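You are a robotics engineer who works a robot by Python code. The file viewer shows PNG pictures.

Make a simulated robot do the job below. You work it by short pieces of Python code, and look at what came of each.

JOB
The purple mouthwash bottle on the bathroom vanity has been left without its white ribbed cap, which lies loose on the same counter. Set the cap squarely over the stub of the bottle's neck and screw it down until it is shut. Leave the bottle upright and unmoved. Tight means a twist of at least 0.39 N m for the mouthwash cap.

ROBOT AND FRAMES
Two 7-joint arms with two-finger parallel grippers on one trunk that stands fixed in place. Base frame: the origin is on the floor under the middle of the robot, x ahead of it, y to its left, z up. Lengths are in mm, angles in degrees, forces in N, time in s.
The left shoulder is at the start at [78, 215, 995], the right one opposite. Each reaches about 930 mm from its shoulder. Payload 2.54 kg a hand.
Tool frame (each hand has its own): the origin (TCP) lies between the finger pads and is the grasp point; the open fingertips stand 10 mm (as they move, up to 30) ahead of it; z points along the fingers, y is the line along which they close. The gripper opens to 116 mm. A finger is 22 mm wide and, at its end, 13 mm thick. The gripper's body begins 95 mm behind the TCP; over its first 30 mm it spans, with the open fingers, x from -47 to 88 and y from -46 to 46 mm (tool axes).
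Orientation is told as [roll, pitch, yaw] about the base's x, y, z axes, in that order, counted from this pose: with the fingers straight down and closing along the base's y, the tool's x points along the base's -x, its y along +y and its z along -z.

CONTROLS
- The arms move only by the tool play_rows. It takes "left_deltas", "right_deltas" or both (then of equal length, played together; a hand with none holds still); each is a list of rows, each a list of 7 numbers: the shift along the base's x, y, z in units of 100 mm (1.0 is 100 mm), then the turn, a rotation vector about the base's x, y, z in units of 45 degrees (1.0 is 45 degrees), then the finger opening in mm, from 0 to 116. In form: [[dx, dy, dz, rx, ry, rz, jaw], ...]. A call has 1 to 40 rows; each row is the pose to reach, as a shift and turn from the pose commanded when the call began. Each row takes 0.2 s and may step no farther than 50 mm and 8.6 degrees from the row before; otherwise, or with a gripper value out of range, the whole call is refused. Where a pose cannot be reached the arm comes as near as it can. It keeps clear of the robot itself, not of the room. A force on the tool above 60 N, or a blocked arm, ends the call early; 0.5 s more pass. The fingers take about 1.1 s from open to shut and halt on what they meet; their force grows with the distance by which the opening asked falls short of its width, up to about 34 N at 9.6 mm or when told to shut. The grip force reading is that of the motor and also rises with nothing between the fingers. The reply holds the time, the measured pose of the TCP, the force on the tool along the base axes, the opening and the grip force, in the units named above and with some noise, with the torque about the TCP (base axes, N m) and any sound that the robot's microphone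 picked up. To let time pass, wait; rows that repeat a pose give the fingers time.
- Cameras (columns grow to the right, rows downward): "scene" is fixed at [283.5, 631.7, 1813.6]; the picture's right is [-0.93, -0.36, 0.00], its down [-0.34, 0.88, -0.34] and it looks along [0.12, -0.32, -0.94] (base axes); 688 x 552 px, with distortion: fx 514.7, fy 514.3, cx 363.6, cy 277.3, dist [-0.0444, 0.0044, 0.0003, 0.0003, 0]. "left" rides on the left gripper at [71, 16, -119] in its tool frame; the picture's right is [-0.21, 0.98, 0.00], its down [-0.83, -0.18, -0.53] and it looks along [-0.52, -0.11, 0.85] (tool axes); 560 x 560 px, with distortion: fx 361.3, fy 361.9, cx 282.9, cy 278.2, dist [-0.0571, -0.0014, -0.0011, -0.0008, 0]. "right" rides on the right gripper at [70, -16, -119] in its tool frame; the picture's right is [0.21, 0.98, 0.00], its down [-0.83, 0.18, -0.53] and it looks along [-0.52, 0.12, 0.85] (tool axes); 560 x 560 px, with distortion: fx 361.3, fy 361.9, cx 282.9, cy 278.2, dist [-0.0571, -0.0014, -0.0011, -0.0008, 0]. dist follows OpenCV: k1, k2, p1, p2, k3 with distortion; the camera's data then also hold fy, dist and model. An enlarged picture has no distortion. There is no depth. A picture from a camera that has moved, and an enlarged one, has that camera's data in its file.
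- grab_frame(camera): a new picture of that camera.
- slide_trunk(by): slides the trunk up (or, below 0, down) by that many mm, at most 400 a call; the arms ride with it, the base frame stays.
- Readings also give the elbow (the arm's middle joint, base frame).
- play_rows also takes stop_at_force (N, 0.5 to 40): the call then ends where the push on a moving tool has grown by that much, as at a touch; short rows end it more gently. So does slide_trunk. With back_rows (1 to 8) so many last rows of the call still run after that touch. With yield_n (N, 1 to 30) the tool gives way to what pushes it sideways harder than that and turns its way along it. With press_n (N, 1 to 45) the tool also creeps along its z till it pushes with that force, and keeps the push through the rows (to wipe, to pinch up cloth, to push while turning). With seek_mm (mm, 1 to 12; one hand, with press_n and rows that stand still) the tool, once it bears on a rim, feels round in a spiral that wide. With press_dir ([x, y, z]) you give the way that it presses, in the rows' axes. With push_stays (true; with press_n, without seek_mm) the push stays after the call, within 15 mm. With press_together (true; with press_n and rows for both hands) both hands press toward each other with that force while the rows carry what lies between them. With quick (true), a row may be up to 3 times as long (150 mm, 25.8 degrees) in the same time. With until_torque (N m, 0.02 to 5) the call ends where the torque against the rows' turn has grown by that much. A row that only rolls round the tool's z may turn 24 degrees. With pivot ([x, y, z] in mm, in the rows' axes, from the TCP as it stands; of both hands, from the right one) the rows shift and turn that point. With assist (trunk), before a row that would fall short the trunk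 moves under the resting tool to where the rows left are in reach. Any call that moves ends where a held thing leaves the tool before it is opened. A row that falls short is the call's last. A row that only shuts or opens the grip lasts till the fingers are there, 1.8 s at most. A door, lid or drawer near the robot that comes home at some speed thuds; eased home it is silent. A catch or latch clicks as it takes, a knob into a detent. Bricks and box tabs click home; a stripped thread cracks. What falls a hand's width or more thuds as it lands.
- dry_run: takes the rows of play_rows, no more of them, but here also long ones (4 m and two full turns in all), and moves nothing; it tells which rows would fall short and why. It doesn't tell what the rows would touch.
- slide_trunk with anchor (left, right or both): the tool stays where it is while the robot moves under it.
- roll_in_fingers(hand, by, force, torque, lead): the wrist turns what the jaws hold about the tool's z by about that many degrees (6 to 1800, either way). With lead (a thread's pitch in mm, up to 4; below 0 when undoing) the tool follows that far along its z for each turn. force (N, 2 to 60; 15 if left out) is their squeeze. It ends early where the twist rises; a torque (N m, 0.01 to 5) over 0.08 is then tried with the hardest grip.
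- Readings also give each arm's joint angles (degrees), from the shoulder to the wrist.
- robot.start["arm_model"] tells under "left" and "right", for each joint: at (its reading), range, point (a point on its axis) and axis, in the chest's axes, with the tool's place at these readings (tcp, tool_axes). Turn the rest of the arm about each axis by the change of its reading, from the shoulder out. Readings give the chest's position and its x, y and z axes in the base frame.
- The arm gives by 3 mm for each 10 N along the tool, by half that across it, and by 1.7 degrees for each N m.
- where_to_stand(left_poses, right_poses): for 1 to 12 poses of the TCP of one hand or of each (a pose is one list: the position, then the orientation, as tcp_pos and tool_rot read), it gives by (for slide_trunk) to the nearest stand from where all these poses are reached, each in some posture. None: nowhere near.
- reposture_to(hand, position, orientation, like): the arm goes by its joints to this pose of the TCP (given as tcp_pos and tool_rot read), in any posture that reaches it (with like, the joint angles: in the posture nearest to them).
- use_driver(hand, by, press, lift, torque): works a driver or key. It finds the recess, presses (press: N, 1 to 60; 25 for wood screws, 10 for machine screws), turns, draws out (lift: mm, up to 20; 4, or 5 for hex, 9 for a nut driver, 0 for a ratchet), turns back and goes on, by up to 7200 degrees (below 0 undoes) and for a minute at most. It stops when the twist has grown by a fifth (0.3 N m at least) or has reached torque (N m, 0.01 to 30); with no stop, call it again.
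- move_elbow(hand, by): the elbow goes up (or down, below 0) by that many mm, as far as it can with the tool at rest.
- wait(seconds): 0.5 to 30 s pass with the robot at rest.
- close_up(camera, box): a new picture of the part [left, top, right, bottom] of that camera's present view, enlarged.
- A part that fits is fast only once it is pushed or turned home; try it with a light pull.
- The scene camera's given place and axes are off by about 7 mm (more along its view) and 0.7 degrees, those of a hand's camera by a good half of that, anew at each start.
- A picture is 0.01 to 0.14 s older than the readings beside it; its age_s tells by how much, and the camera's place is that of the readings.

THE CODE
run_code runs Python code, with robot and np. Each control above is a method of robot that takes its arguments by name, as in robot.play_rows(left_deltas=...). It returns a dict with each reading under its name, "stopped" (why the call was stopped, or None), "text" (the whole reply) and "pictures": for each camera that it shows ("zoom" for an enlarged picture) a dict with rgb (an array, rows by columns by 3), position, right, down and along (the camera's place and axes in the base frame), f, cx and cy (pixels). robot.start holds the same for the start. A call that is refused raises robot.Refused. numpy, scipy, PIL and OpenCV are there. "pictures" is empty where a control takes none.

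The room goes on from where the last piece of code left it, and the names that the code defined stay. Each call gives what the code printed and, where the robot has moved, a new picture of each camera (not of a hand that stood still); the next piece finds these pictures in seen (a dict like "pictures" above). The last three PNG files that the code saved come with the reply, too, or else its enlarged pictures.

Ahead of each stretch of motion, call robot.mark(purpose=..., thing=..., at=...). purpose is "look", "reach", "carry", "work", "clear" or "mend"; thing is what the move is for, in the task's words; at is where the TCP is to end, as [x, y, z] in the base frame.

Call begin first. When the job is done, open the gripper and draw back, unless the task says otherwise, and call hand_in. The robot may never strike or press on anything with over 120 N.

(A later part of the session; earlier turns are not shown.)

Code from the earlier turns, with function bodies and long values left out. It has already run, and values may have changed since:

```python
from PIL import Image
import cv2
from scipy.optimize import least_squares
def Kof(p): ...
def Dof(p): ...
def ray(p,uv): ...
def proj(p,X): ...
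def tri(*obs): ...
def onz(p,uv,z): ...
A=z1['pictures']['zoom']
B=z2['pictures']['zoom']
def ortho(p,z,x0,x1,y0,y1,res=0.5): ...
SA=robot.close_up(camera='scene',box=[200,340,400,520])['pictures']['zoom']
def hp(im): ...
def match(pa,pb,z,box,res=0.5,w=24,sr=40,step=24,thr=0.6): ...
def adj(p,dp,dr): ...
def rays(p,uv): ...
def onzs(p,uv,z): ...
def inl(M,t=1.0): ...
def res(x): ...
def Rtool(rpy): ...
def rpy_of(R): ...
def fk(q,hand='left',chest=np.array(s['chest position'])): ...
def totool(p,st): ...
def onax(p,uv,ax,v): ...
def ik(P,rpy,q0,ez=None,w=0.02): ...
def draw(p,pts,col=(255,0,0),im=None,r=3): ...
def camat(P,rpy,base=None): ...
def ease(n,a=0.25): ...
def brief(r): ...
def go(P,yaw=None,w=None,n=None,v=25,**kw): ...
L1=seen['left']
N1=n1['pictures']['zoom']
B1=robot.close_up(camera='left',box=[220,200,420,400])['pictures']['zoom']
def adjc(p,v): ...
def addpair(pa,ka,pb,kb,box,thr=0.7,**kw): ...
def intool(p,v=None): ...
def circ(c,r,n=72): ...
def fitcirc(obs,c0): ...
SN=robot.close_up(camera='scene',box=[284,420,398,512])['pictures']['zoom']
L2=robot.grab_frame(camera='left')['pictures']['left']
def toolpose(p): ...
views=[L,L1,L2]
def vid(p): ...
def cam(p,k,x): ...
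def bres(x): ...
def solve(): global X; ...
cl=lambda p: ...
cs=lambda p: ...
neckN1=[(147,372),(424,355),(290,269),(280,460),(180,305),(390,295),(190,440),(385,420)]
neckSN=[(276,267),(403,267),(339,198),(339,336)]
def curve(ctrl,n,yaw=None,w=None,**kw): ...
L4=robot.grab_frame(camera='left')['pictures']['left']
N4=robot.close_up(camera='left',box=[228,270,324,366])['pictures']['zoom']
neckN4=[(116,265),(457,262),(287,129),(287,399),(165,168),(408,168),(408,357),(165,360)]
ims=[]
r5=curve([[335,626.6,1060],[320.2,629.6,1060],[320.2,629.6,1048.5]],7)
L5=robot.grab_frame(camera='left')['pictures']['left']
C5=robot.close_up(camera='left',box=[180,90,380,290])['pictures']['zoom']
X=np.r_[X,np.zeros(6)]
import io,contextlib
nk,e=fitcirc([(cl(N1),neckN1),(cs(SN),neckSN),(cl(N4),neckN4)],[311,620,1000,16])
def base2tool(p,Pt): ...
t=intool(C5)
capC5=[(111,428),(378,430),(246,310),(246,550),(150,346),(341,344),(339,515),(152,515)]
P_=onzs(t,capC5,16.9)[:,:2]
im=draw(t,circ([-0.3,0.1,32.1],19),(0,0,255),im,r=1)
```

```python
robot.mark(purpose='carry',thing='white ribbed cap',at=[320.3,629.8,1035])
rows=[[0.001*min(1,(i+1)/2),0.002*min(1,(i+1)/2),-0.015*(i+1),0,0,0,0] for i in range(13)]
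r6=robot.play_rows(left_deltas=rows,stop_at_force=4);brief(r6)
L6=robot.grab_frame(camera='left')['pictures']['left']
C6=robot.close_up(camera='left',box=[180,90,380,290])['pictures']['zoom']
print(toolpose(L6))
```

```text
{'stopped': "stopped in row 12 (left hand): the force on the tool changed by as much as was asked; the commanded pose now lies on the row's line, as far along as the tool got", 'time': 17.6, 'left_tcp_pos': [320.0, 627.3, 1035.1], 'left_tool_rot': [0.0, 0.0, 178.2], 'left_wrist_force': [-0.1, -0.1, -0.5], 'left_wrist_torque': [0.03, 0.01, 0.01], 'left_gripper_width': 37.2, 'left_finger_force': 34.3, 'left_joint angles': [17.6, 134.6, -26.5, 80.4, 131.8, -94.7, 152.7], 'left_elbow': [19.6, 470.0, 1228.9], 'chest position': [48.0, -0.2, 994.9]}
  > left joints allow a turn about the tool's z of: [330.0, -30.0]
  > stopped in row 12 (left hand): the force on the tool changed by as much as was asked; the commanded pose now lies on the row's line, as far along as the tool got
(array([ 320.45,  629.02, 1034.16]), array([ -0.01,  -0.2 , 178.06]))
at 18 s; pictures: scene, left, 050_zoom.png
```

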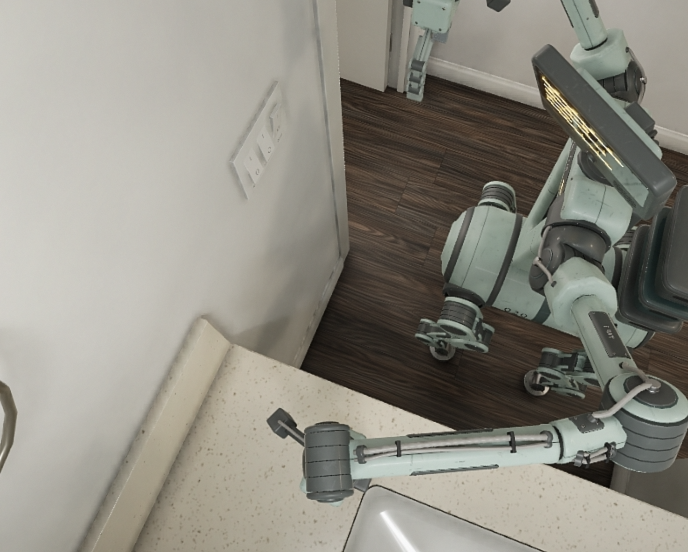

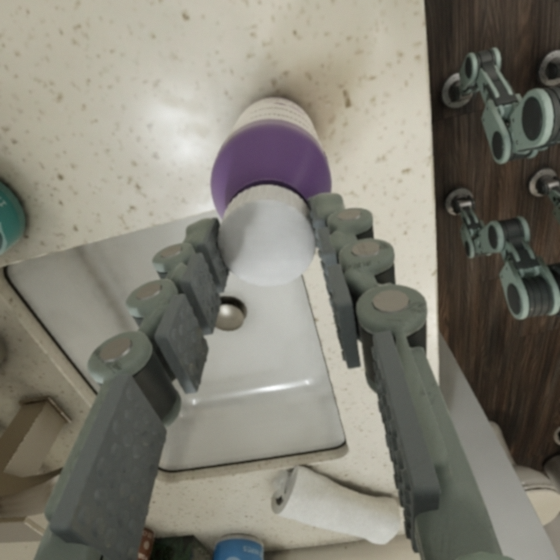

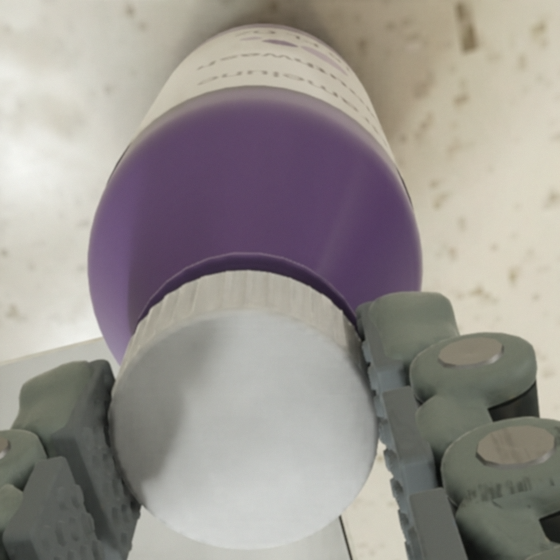

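```python
robot.mark(purpose='work',thing='white ribbed cap',at=[320.3,629.6,1031])
steps=[0,3,7]+[10]*20+[8,7]+[6]*15
ang=np.cumsum(steps);print(len(ang),ang[-1])
rows=[[0,0,0,0,0,float(-a/45),0] for a in ang]
print(robot.dry_run(left_deltas=rows)['text'])
r7=robot.play_rows(left_deltas=rows,press_n=20,until_torque=0.16);brief(r7)
L7=robot.grab_frame(camera='left')['pictures']['left']
C7=robot.close_up(camera='left',box=[180,90,380,290])['pictures']['zoom']
print(toolpose(L7))
```

```text
40 315
every row is in reach
{'stopped': 'stopped in row 34 (left hand): the torque grew by the amount asked; the commanded pose is now the measured one', 'time': 25.8, 'left_tcp_pos': [317.5, 627.6, 1033.0], 'left_tool_rot': [0.0, 0.1, -93.4], 'left_wrist_force': [0.2, -1.4, 1.8], 'left_wrist_torque': [-0.07, 0.06, 0.03], 'left_gripper_width': 37.2, 'left_finger_force': 33.8, 'left_joint angles': [32.5, 111.3, -9.3, 81.2, 105.5, -116.4, -106.3], 'left_elbow': [25.8, 542.9, 1109.5], 'chest position': [47.8, -0.5, 994.5]}
  > left joints allow a turn about the tool's z of: [60.0, -300.0]
  > stopped in row 34 (left hand): the torque grew by the amount asked; the commanded pose is now the measured one
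(array([ 317.53,  629.12, 1031.52]), array([  0.1 ,   0.12, -93.42]))
at 26 s; pictures: scene, left, 055_zoom.png
```

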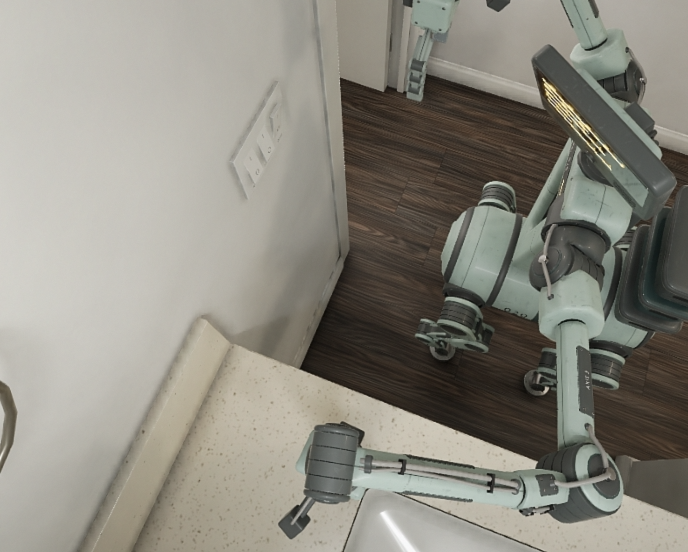

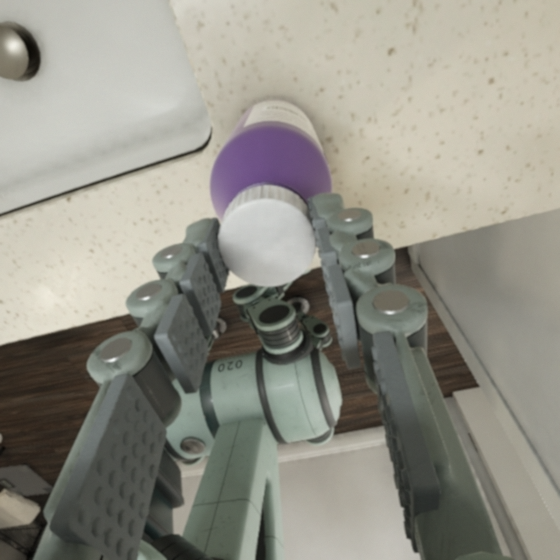

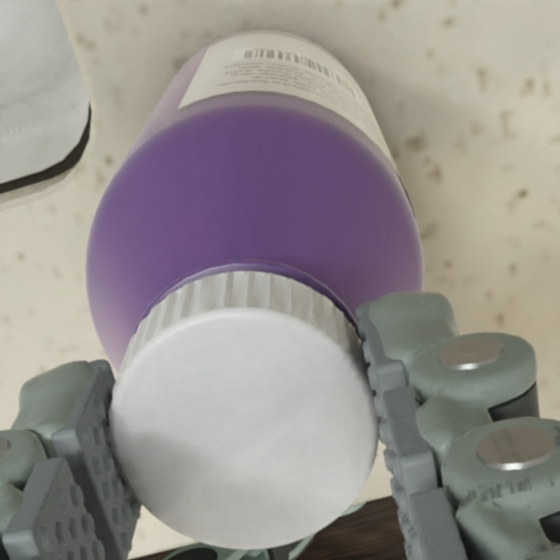

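```python
def addview(Lx,ref,box=(230,600,490,800)):
    global X
    views.append(Lx);X=np.r_[X,np.zeros(6)]
    for p,k in ref:addpair(p,k,Lx,'l',box,sr=16)
    with contextlib.redirect_stdout(io.StringIO()): solve()
    print(X[-6:])
addview(L7,[(SA,'s'),(L1,'l'),(L5,'l')])
print(X[:13])
nk,e=fitcirc([(cl(N1),neckN1),(cs(SN),neckSN),(cl(N4),neckN4)],[311,620,1000,16]);print(nk,e)
def unwrap(p,c,r=33.6,z0=826,z1=950):
    th=np.radians(np.arange(-180,180,0.3));zs=np.arange(z1,z0,-0.6)
    T,Z=np.meshgrid(th,zs);P=np.stack([c[0]+r*np.cos(T).ravel(),c[1]+r*np.sin(T).ravel(),Z.ravel()],1)
    uv=proj(p,P).reshape(T.shape+(2,)).astype(np.float32)
    im=cv2.remap(p['rgb'],uv[...,0],uv[...,1],cv2.INTER_CUBIC)
    vis=((p['position']-P)[:,:2]*np.stack([np.cos(T).ravel(),np.sin(T).ravel()],1)).sum(1).reshape(T.shape)>0
    im[~vis]=0;return im
Image.fromarray(np.vstack([unwrap(cl(p),nk) for p in(B,B1,L2,C7)])).save('u.png')
ims=[]
for p in (cl(B1),cl(C5),cl(C7)):
    im=draw(p,circ([nk[0],nk[1],X[0]+4],33.6),r=1);im=draw(p,circ([nk[0],nk[1],945],33.6),(0,255,255),im,r=1);im=draw(p,circ(nk[:3]-[0,0,16.5],18.9),(0,255,0),im,r=1);ims.append(im)
Image.fromarray(np.hstack(ims)).save('a.png')
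for uv in [(578,367),(498,484),(545,290)]:
    p=onz(cs(A),uv,930);print(np.degrees(np.arctan2(*(p-nk[:3])[1::-1])),np.linalg.norm((p-nk[:3])[:2]))
for r_ in(r5,r6,r7):print(fk(np.array(r_['left_joint angles']))[0],r_['left_tcp_pos'])
```

```text
152 [-0.21  0.26  0.  ]
124 [-0.17  0.4   0.  ]
28 [ 0.7  -0.03  0.  ]
[ 0.38  0.21  0.13 -0.06  0.05 -0.07]
[824.16  -0.33  -1.63  16.43   0.58   0.14   0.08   5.17   0.84  14.31  -0.19   0.26   0.27]
[ 320.06  629.5  1012.39   15.96] 0.3031607181535105
-154.91958204497053 32.718109854051676
123.17406604849765 33.52647969372595
-108.94056303058386 33.97679423903731
[ 320.49  629.05 1048.71] [321.4, 628.9, 1048.9]
[ 320.86  628.73 1034.01] [320.0, 627.3, 1035.1]
[ 318.    628.97 1031.49] [317.5, 627.6, 1033.0]
at 26 s; pictures: u.png, a.png
```

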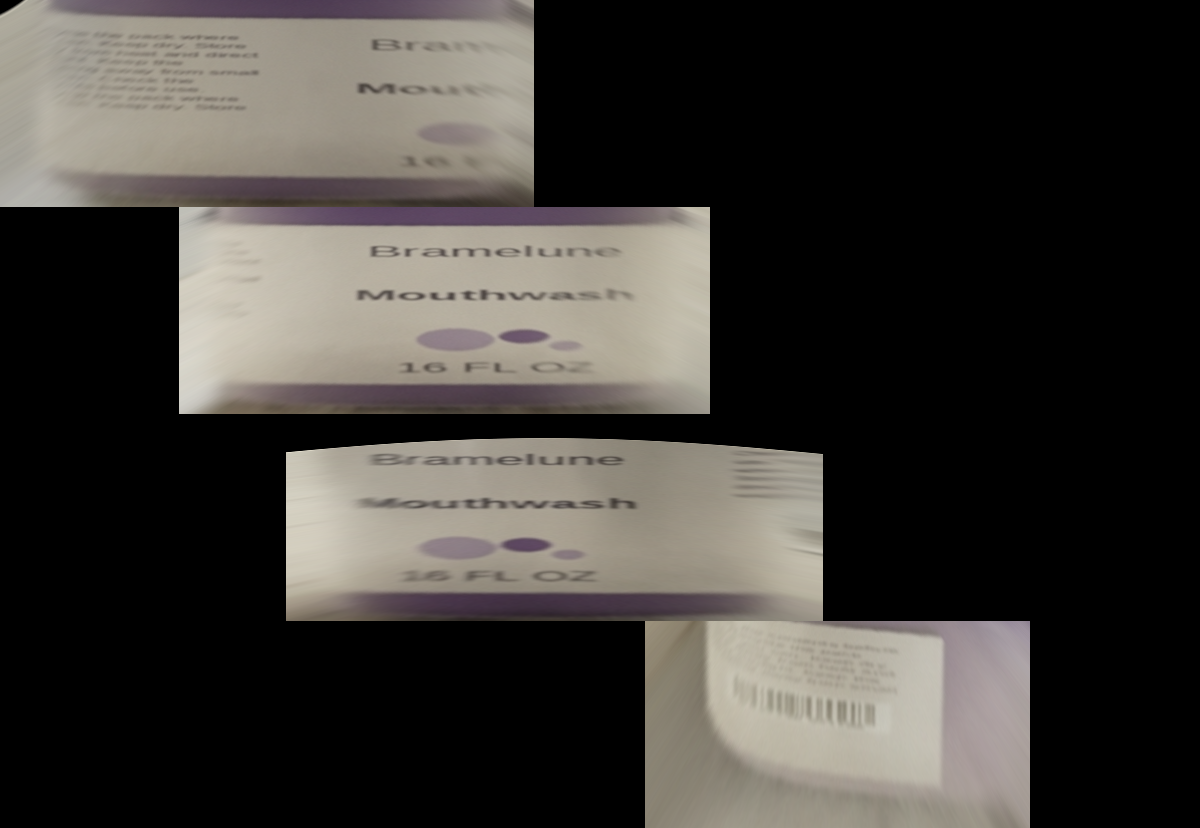

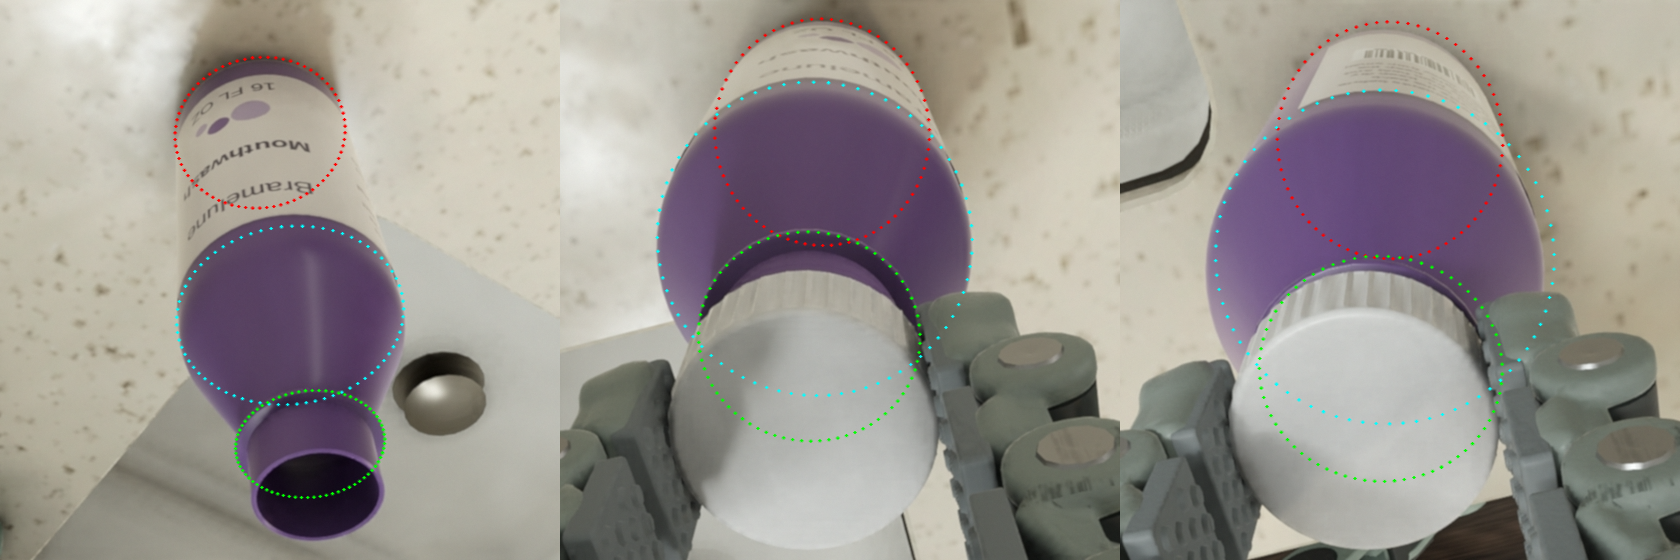

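```python
def big(p,box,k,pts=None):
    im=p['rgb'][box[1]:box[3],box[0]:box[2]]
    return cv2.resize(im,None,fx=k,fy=k,interpolation=cv2.INTER_CUBIC)
c=cs(SN);bx=(200,125,500,425);im=big(c,bx,3.4)
for a in range(-180,180,15):
    u=(proj(c,[nk[0]+37*np.cos(np.radians(a)),nk[1]+37*np.sin(np.radians(a)),938])[0]-bx[:2])*3.4
    cv2.circle(im,(int(u[0]),int(u[1])),2,(255,0,0),-1);cv2.putText(im,str(a),(int(u[0])+3,int(u[1])),0,0.45,(255,0,0),1)
Image.fromarray(im).save('a.png')
c=cl(C7)
lab=[(179,108),(215,97),(260,91),(300,96),(340,113),(375,146)]
for z in(937,939,941):
    P_=onzs(c,lab,z)[:,:2];rr=least_squares(lambda q:np.linalg.norm(P_-q,axis=1)-33.6,nk[:2]);print(z,rr.x,np.degrees(np.arctan2(*(P_[0]-rr.x)[::-1])))
P_=onzs(c,[(215,47),(240,34),(270,30),(300,35),(330,51)],X[0]+4)[:,:2];print(least_squares(lambda q:np.linalg.norm(P_-q,axis=1)-33,nk[:2]).x)
P_=onzs(cl(C5),[(205,40),(230,26),(260,21),(290,26),(320,42)],X[0]+4)[:,:2];print(least_squares(lambda q:np.linalg.norm(P_-q,axis=1)-33,nk[:2]).x)
Image.fromarray(np.vstack([unwrap(cl(L2),nk),unwrap(cl(C5),nk),unwrap(cl(C7),[317.7,628.3]),unwrap(cl(C7),[318,627.3])])).save('u.png')
```

```text
937 [317.87 628.65] 99.00230255198147
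939 [317.94 628.92] 98.653243739876
941 [318.01 629.2 ] 98.30395373356671
[319.61 627.78]
[319.72 629.5 ]
at 26 s; pictures: a.png, u.png
```

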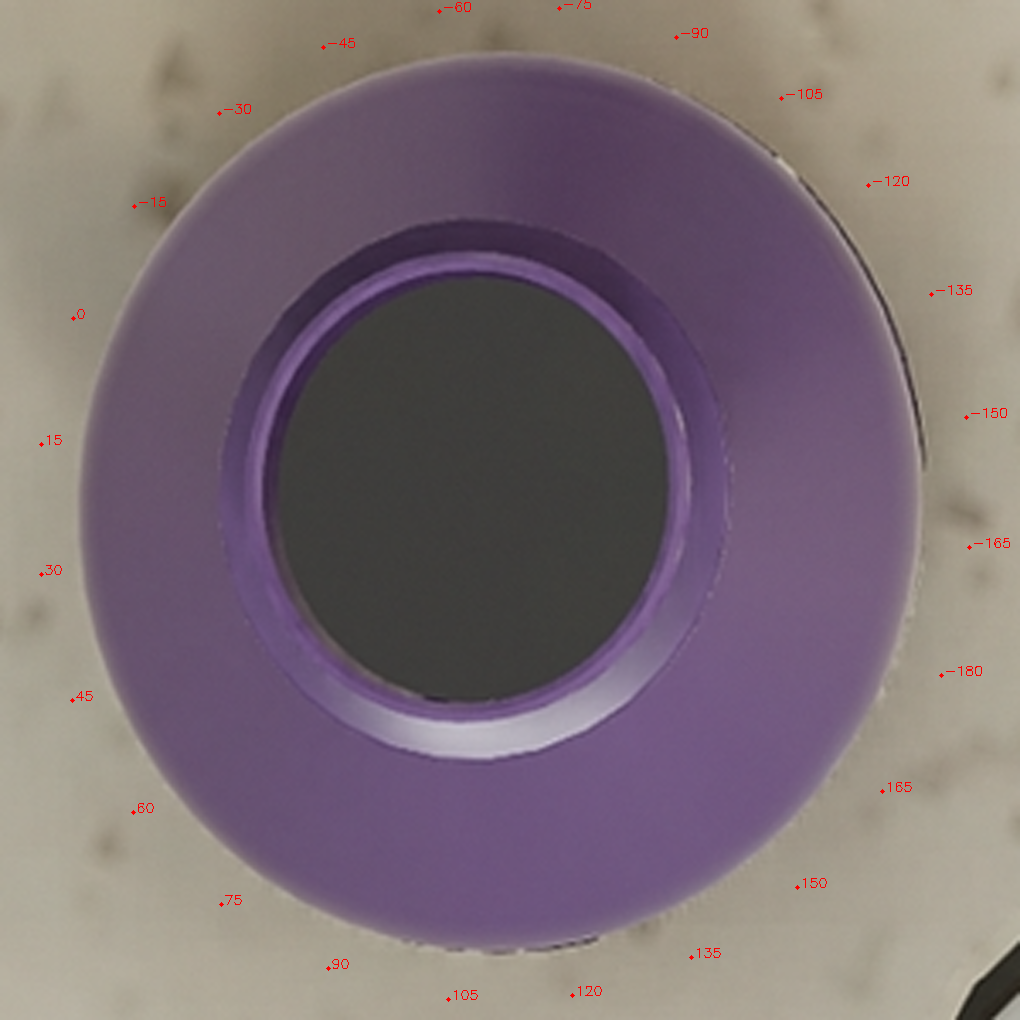

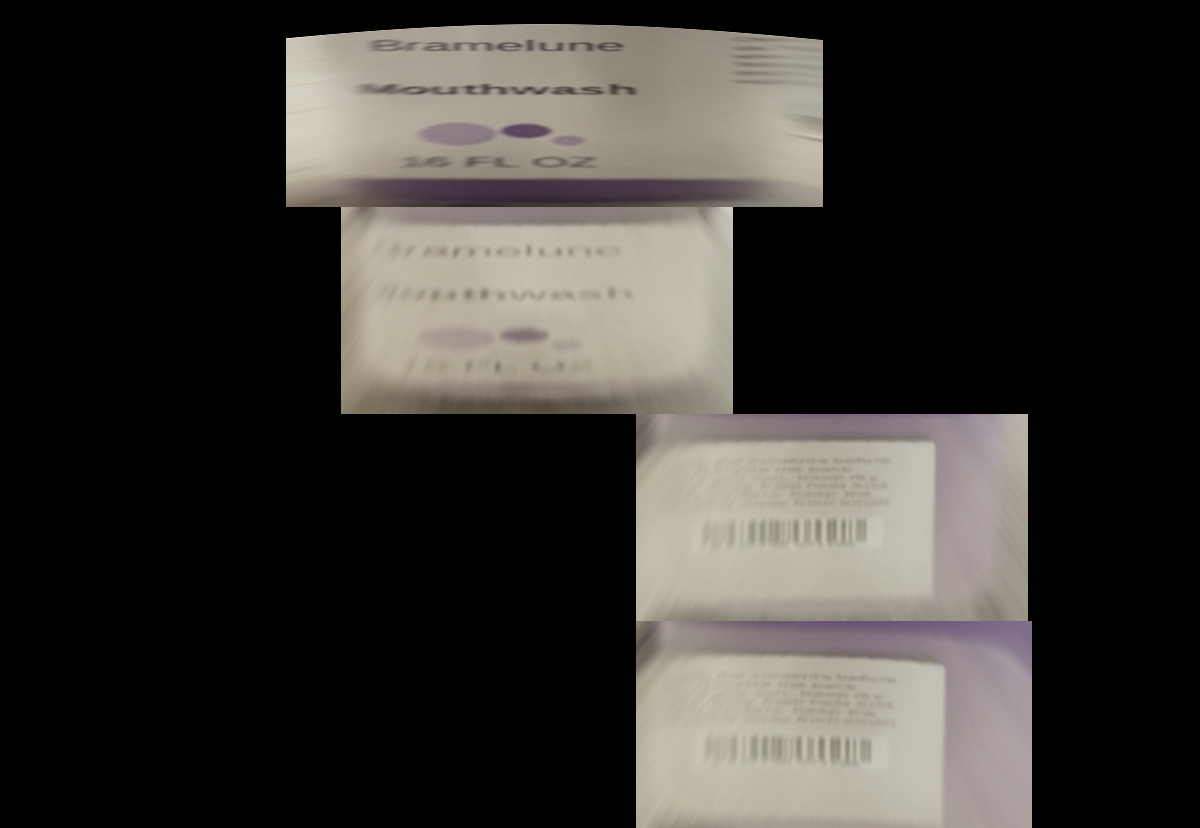

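```python
robot.mark(purpose='work',thing='white ribbed cap',at=[317.8,629,1031])
ang=np.cumsum([0,0,0]+[1.0]*15)
rows=[[0,0,0,0,0,float(-a/45),0] for a in ang]
print(robot.dry_run(left_deltas=rows)['text'])
r8=robot.play_rows(left_deltas=rows,press_n=38,until_torque=0.48,push_stays=True);brief(r8)
def look():
    Lx=robot.grab_frame(camera='left')['pictures']['left']
    Cx=robot.close_up(camera='left',box=[180,90,380,290])['pictures']['zoom']
    print(toolpose(Lx));return Lx,Cx
L8,C8=look()
```

```text
every row is in reach
{'stopped': None, 'time': 30.8, 'left_tcp_pos': [315.6, 625.0, 1030.9], 'left_tool_rot': [0.8, 0.6, -107.9], 'left_wrist_force': [0.6, -3.7, 36.7], 'left_still pressing with': 38, 'left_wrist_torque': [-0.08, 0.01, 0.22], 'left_gripper_width': 37.2, 'left_finger_force': 33.7, 'left_joint angles': [36.4, 109.5, -10.8, 82.4, 103.8, -117.3, -120.1], 'left_elbow': [25.9, 544.2, 1096.3], 'chest position': [46.9, -2.6, 996.5]}
  > left joints allow a turn about the tool's z of: [50.0, -310.0]
(array([ 315.33,  625.57, 1029.44]), array([   0.87,    0.52, -107.88]))
at 31 s; pictures: scene, right, left, 060_zoom.png
```

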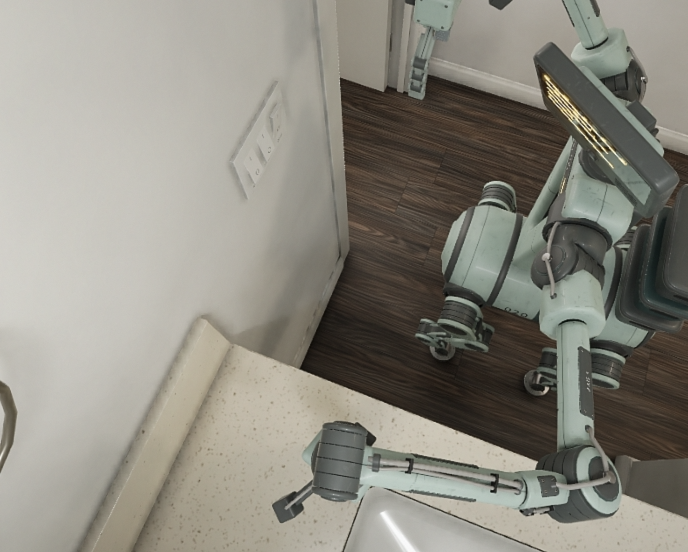

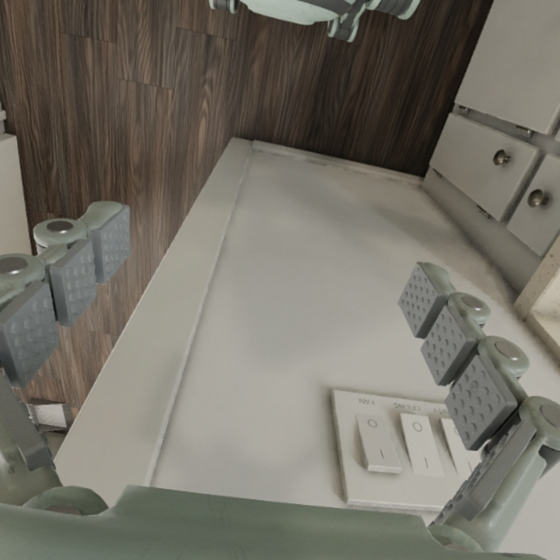

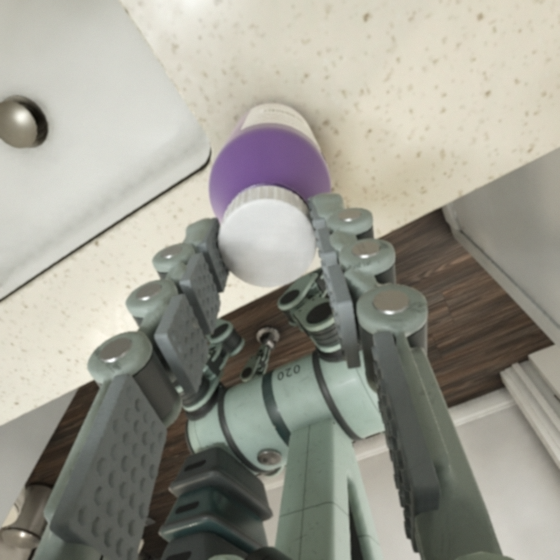

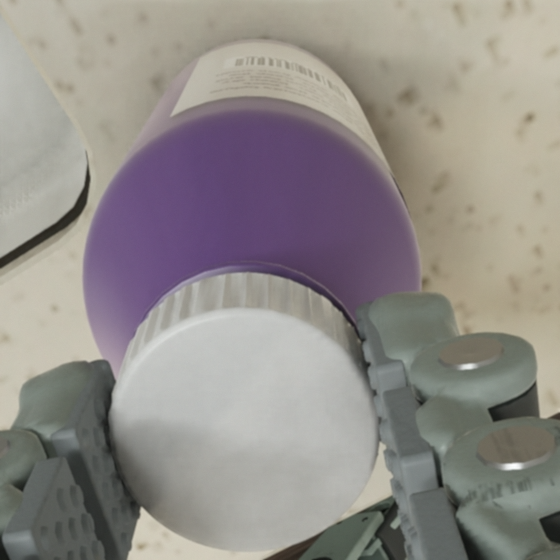

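```python
w8=robot.wait(seconds=1);brief(w8);print(w8['chest axes'],r8['chest axes'],r7['chest axes'])
def unwrap_t(p,r=33.6,c=(-0.3,0.1),z0=80,z1=205):
    t=intool(p)
    th=np.radians(np.arange(-60,100,0.15));zs=np.arange(z0,z1,0.5)
    T,Z=np.meshgrid(th,zs);P=np.stack([c[0]+r*np.cos(T).ravel(),c[1]+r*np.sin(T).ravel(),Z.ravel()],1)
    uv=proj(t,P).reshape(T.shape+(2,)).astype(np.float32)
    return cv2.remap(p['rgb'],uv[...,0],uv[...,1],cv2.INTER_CUBIC)
Image.fromarray(np.vstack([unwrap_t(p) for p in(C7,C8)])).save('u.png')
Image.fromarray(np.vstack([big(p,(100,10,440,200),3) for p in(C7,C8)])).save('a.png')
```

```text
{'stopped': None, 'time': 31.8, 'left_tcp_pos': [315.6, 625.0, 1030.8], 'left_tool_rot': [0.8, 0.5, -108.2], 'left_wrist_force': [1.1, -3.7, 36.7], 'left_mean force': [0.96, -3.71, 37.11], 'left_still pressing with': 38, 'left_wrist_torque': [-0.11, 0.0, 0.1], 'left_gripper_width': 37.2, 'left_finger_force': 34.2, 'left_joint angles': [36.0, 110.4, -11.6, 82.5, 104.7, -116.3, -120.7], 'left_elbow': [26.1, 544.5, 1104.8], 'chest position': [46.1, -3.0, 995.6]}
[[1.0, 0.0, 0.0018], [0.0, 1.0, 0.0043], [-0.0018, -0.0043, 1.0]] [[1.0, 0.0, 0.0018], [0.0, 1.0, 0.0043], [-0.0018, -0.0043, 1.0]] [[1.0, 0.0, 0.0003], [0.0, 1.0, 0.0004], [-0.0003, -0.0004, 1.0]]
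at 32 s; pictures: scene, u.png, a.png
```

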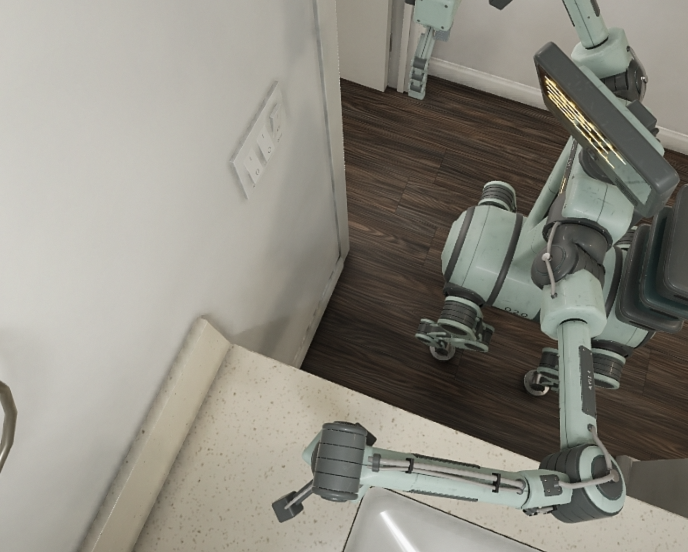

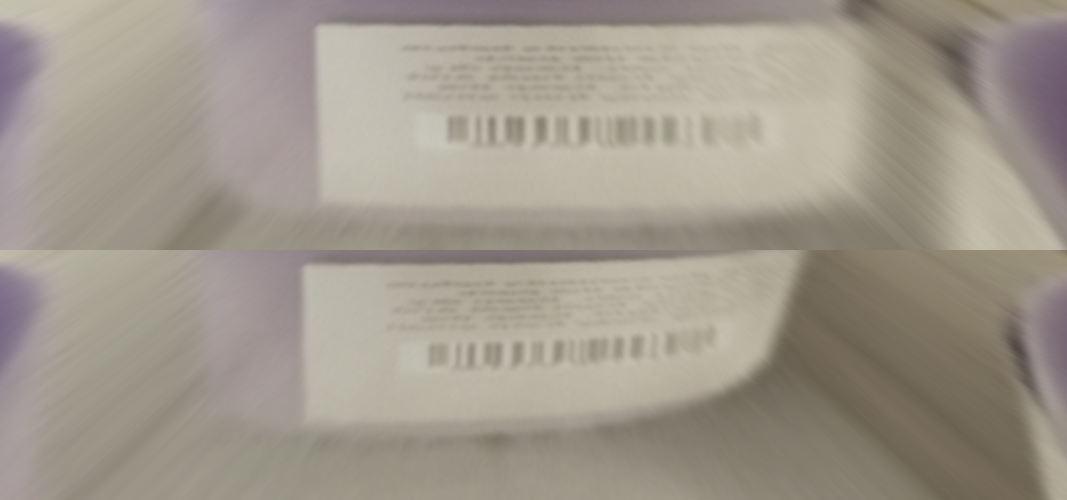

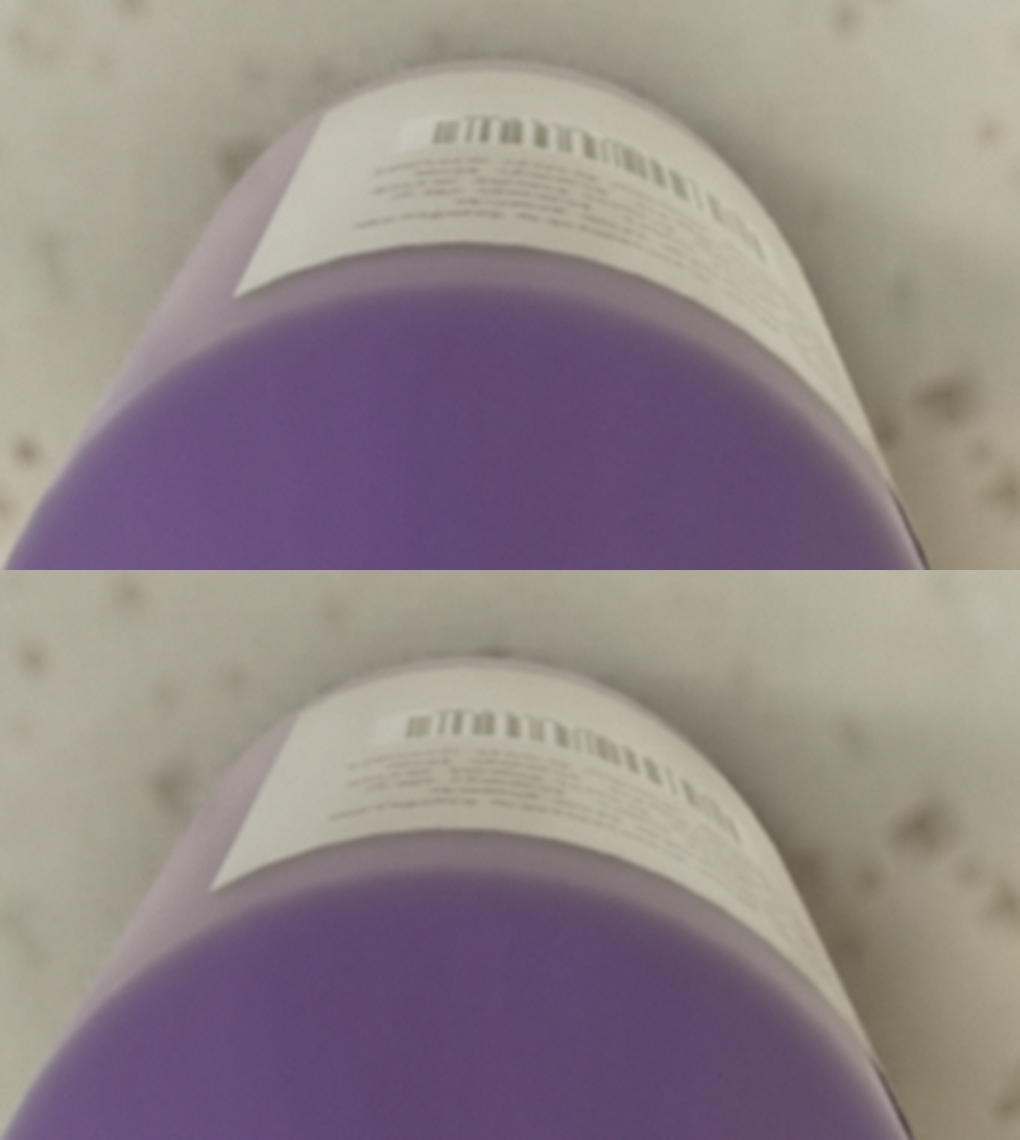

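```python
robot.mark(purpose='mend',thing='purple mouthwash bottle',at=[320.1,629.8,1031.5])
rows=[[0,0,0,0,0,0,0]]*3+[[0.023*e,0.008*e,0,0,0,45*e/45,0] for e in ease(9)]
r9=robot.play_rows(left_deltas=[[float(a) for a in x] for x in rows],press_n=1);brief(r9)
L9,C9=look()
Image.fromarray(np.vstack([unwrap_t(p) for p in(C7,C8,C9)])).save('u.png')
Image.fromarray(np.vstack([unwrap(cl(p),nk) for p in(L2,C9)])).save('u2.png')
p=cl(C9);im=draw(p,circ([nk[0],nk[1],X[0]+4],33.6),r=1);im=draw(p,circ([nk[0],nk[1],945],33.6),(0,255,255),im,r=1);im=draw(p,circ(nk[:3]-[0,0,16.5],18.9),(0,255,0),im,r=1)
Image.fromarray(np.hstack([C7['rgb'],C9['rgb'],im])).save('a.png')
```

```text
{'stopped': None, 'time': 34.7, 'left_tcp_pos': [321.8, 628.8, 1032.4], 'left_tool_rot': [0.3, 0.0, -63.5], 'left_wrist_force': [0.8, 0.3, 2.0], 'left_wrist_torque': [0.09, -0.21, -0.01], 'left_gripper_width': 37.2, 'left_finger_force': 33.8, 'left_joint angles': [30.6, 113.8, -10.9, 80.9, 108.3, -113.4, -77.4], 'left_elbow': [26.7, 536.4, 1122.9], 'chest position': [48.8, 0.2, 995.5]}
  > left joints allow a turn about the tool's z of: [90.0, -270.0]
(array([ 320.12,  630.79, 1031.67]), array([  0.22,  -0.02, -63.49]))
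at 35 s; pictures: scene, right, left, u.png, u2.png, a.png
```

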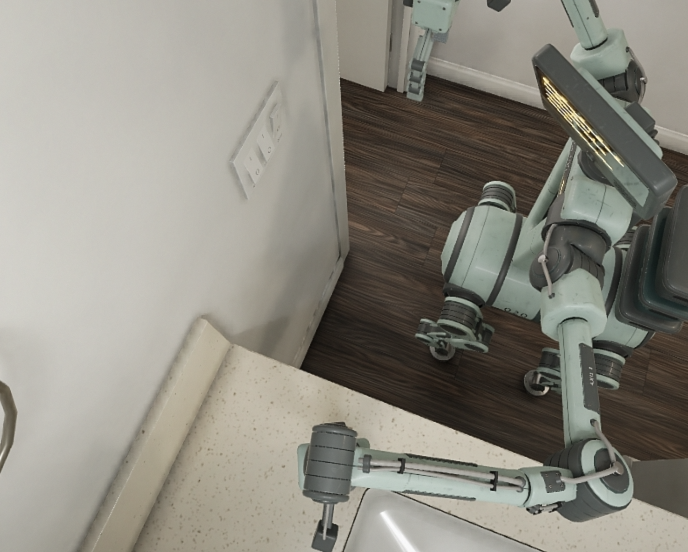

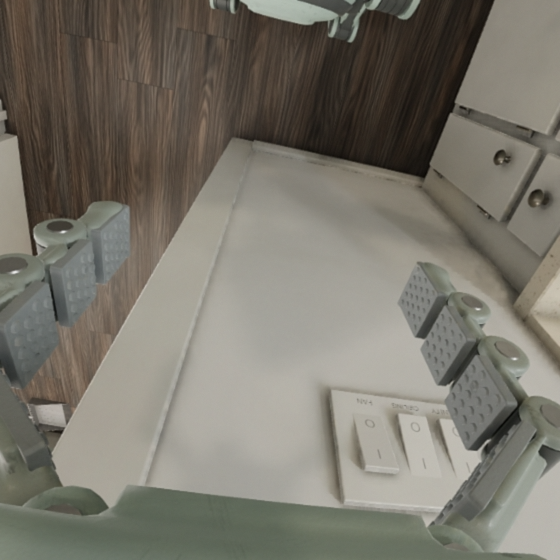

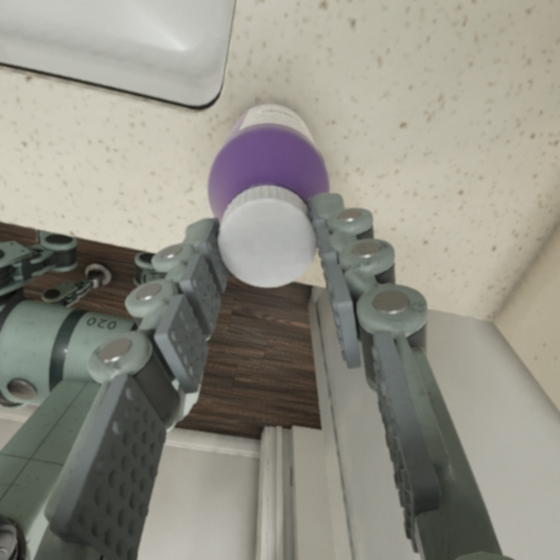

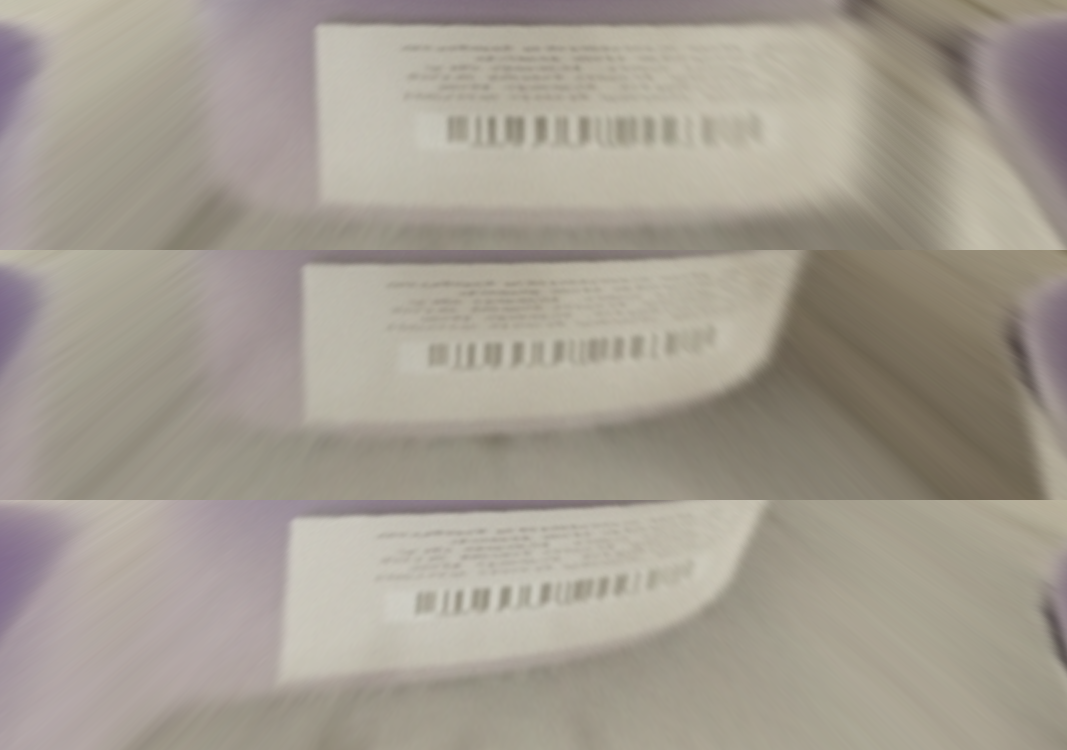

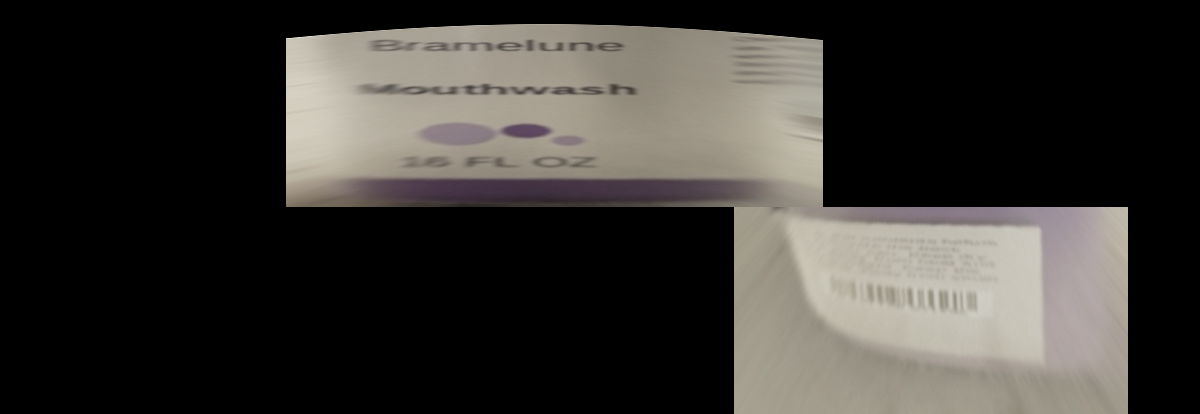

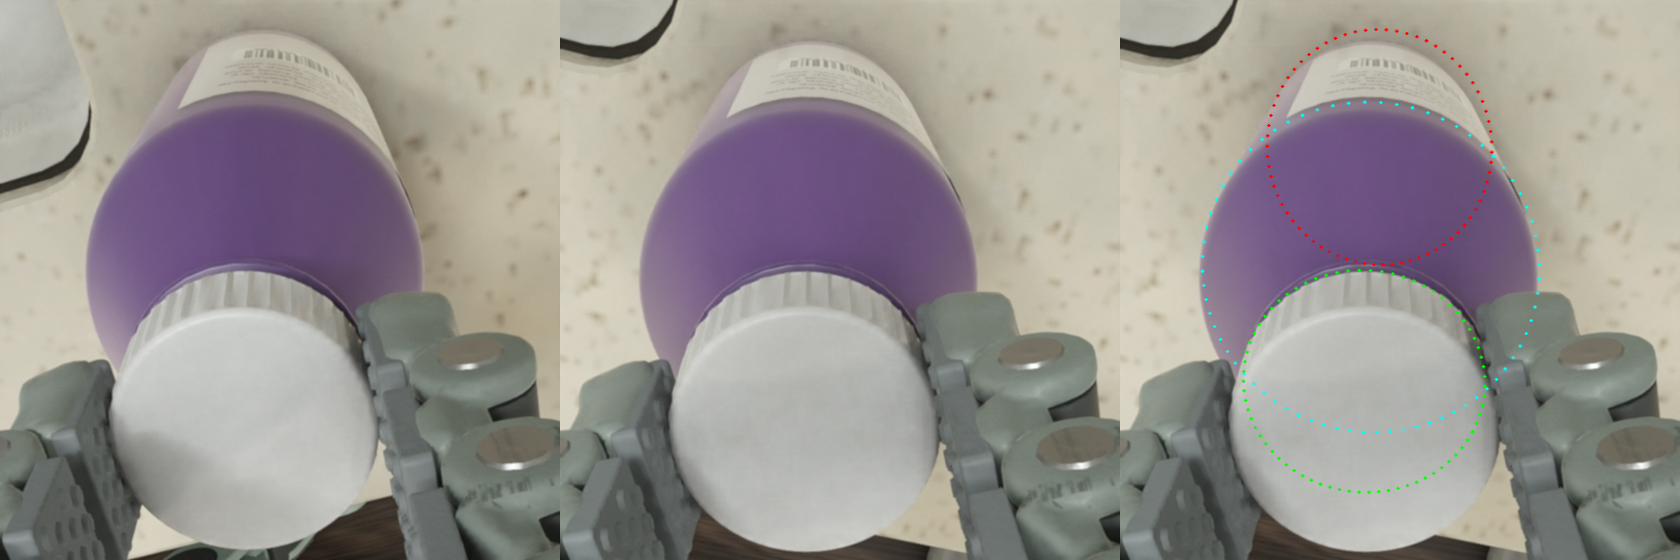

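```python
refs=[(SA,'s'),(L1,'l'),(L4,'l')]
def locate(Lx,box=(170,560,490,820)):
    d=np.zeros(6);base=adjc(Lx,X[7:13])
    for it,sr in enumerate((20,8)):
        Pw=[];U=[]
        for p,k in refs:
            try:M=inl(match(cam(p,k,X),adj(base,d[:3],d[3:]),X[0],box,thr=0.75,sr=sr),0.5)
            except Exception: continue
            Pw+=[m[2] for m in M];U+=[m[1] for m in M]
        Pw=np.array(Pw);U=np.array(U)
        f=lambda d:np.r_[(onzs(adj(base,d[:3],d[3:]),U,X[0])-Pw)[:,:2].ravel()/(0.15*np.sqrt(len(U)/30)),d[:3]/1.0,d[3:]/0.15]
        d=least_squares(f,d).x
    print('n',len(U),'corr',d)
    return lambda p:adj(adjc(p,X[7:13]),d[:3],d[3:])
from scipy.ndimage import map_coordinates,gaussian_filter
def unwrap_ax(p,c0,c1,th,zs,r=33.6):
    T,Z=np.meshgrid(np.radians(th),zs);k=(Z-824)/(1005-824)
    ax=np.r_[np.array(c1)-c0,181.];ax/=np.linalg.norm(ax)
    dx=r*np.cos(T);dy=r*np.sin(T)
    P=np.stack([(c0[0]*(1-k)+c1[0]*k+dx).ravel(),(c0[1]*(1-k)+c1[1]*k+dy).ravel(),(Z-dx*ax[0]-dy*ax[1]).ravel()],1)
    return P
def edgepts(p,P0,P1,sign,chan):
    g=gaussian_filter(chan(p['rgb'].astype(float)),1.0);out=[]
    for a,b in zip(proj(p,P0),proj(p,P1)):
        n=int(np.linalg.norm(b-a)*4)+2;t=np.linspace(0,1,n)[:,None];u=a+(b-a)*t
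        v=map_coordinates(g,[u[:,1],u[:,0]],order=1);i=np.argmax(sign*np.gradient(v));out.append(u[i])
    return np.array(out)
F={}
for n,Lx in (('6',L6),('7',L7),('8',L8),('9',L9)): F[n]=locate(Lx)
ims=[]
for n,Cx in (('6',C6),('7',C7),('8',C8),('9',C9)):
    p=F[n](Cx)
    row=[]
    for z in (842,939):
        o=ortho(p,z,nk[0]-45,nk[0]+45,nk[1]-45,nk[1]+45,0.22)
        o=np.clip((o.astype(float)-150)*(2.5 if z<900 else 1.2)+140,0,255).astype(np.uint8)
        cv2.circle(o,(int(45/0.22*8),)*2,int(33.6/0.22*8),(255,0,0),1,cv2.LINE_AA,3);row.append(o)
    ims.append(np.vstack(row))
Image.fromarray(np.hstack(ims)).save('a.png')
```

```text
n 401 corr [-0.05  0.2   0.28 -0.08 -0.05 -0.08]
n 376 corr [ 0.54  0.36  0.1  -0.09  0.08 -0.07]
n 301 corr [ 0.07  0.66  1.61 -0.    0.11  0.08]
n 459 corr [ 0.15 -0.41 -0.16 -0.01 -0.08 -0.26]
at 35 s; pictures: a.png
```

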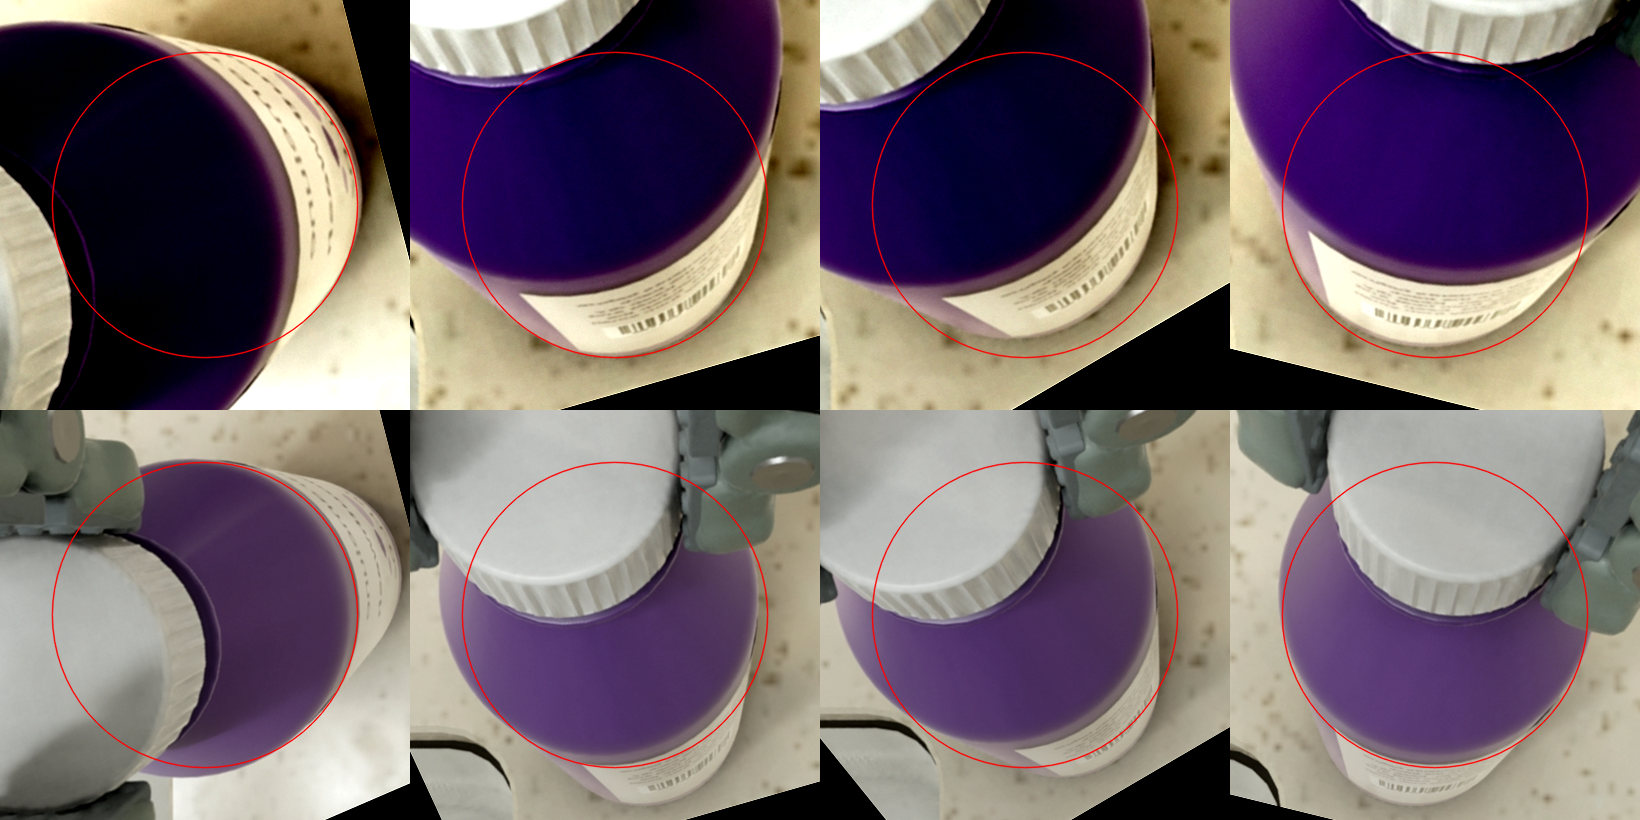

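```python
def play(rows,**kw):
    # rows in mm and degrees
    r=robot.play_rows(left_deltas=[[float(x[0]/100),float(x[1]/100),float(x[2]/100),float(x[3]/45),float(x[4]/45),float(x[5]/45),float(x[6])] for x in rows],**kw);brief(r);return r
def cop(r):
    Fm=np.array(r.get('left_mean force',r['left_wrist_force']));T=r['left_wrist_torque'];h=0.207
    print('CoP mm from TCP vertical',np.array([-(T[1]+h*Fm[0]),T[0]-h*Fm[1]])/Fm[2]*1000)
robot.mark(purpose='work',thing='white ribbed cap',at=[318.5,626.3,1031])
rows=[]
for dz,k in [(1,0.35),(2.2,0.75),(3.6,1),(6,1),(8.7,1),(11.4,1),(13.6,1),(15,1),(15,1),(15,1),(15,1)]:
    c=dz/15
    rows.append([-1.7*k+3.1*c,-4.2*k+3.0*c,-dz,-0.2*k-0.95*c,0.1*k-0.47*c,0,0])
r10=play(rows);cop(r10)
L10,C10=look();F['10']=locate(L10)
def rings(items):
    ims=[]
    for n,Cx in items:
        p=F[n](Cx);row=[]
        for z in (842,939):
            o=ortho(p,z,nk[0]-45,nk[0]+45,nk[1]-45,nk[1]+45,0.2)
            o=np.clip((o.astype(float)-150)*(2.5 if z<900 else 1.2)+140,0,255).astype(np.uint8)
            cv2.circle(o,(int(45/0.2*8),)*2,int(33.6/0.2*8),(255,0,0),1,cv2.LINE_AA,3);row.append(o)
        ims.append(np.vstack(row))
    Image.fromarray(np.hstack(ims)).save('a.png')
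rings([('9',C9),('10',C10)]);Image.fromarray(np.hstack([C7['rgb'],C9['rgb'],C10['rgb']])).save('b.png')
```

```text
{'stopped': None, 'time': 36.9, 'left_tcp_pos': [319.6, 626.3, 1029.8], 'left_tool_rot': [0.3, -0.9, -63.3], 'left_wrist_force': [-2.3, -1.5, 27.4], 'left_mean force': [-2.8, -0.89, 27.15], 'left_wrist_torque': [0.15, 0.06, -0.04], 'left_gripper_width': 37.2, 'left_finger_force': 33.9, 'left_joint angles': [25.0, 124.6, -19.9, 81.0, 120.7, -102.6, -82.2], 'left_elbow': [14.8, 507.7, 1178.6], 'chest position': [46.7, -2.6, 996.5]}
  > left joints allow a turn about the tool's z of: [90.0, -270.0]
CoP mm from TCP vertical [19.14 12.31]
(array([ 317.84,  626.06, 1031.03]), array([  0.28,  -0.81, -63.26]))
n 443 corr [ 1.39  0.7  -0.14  0.04 -0.04 -0.16]
at 37 s; pictures: scene, left, a.png, b.png
```

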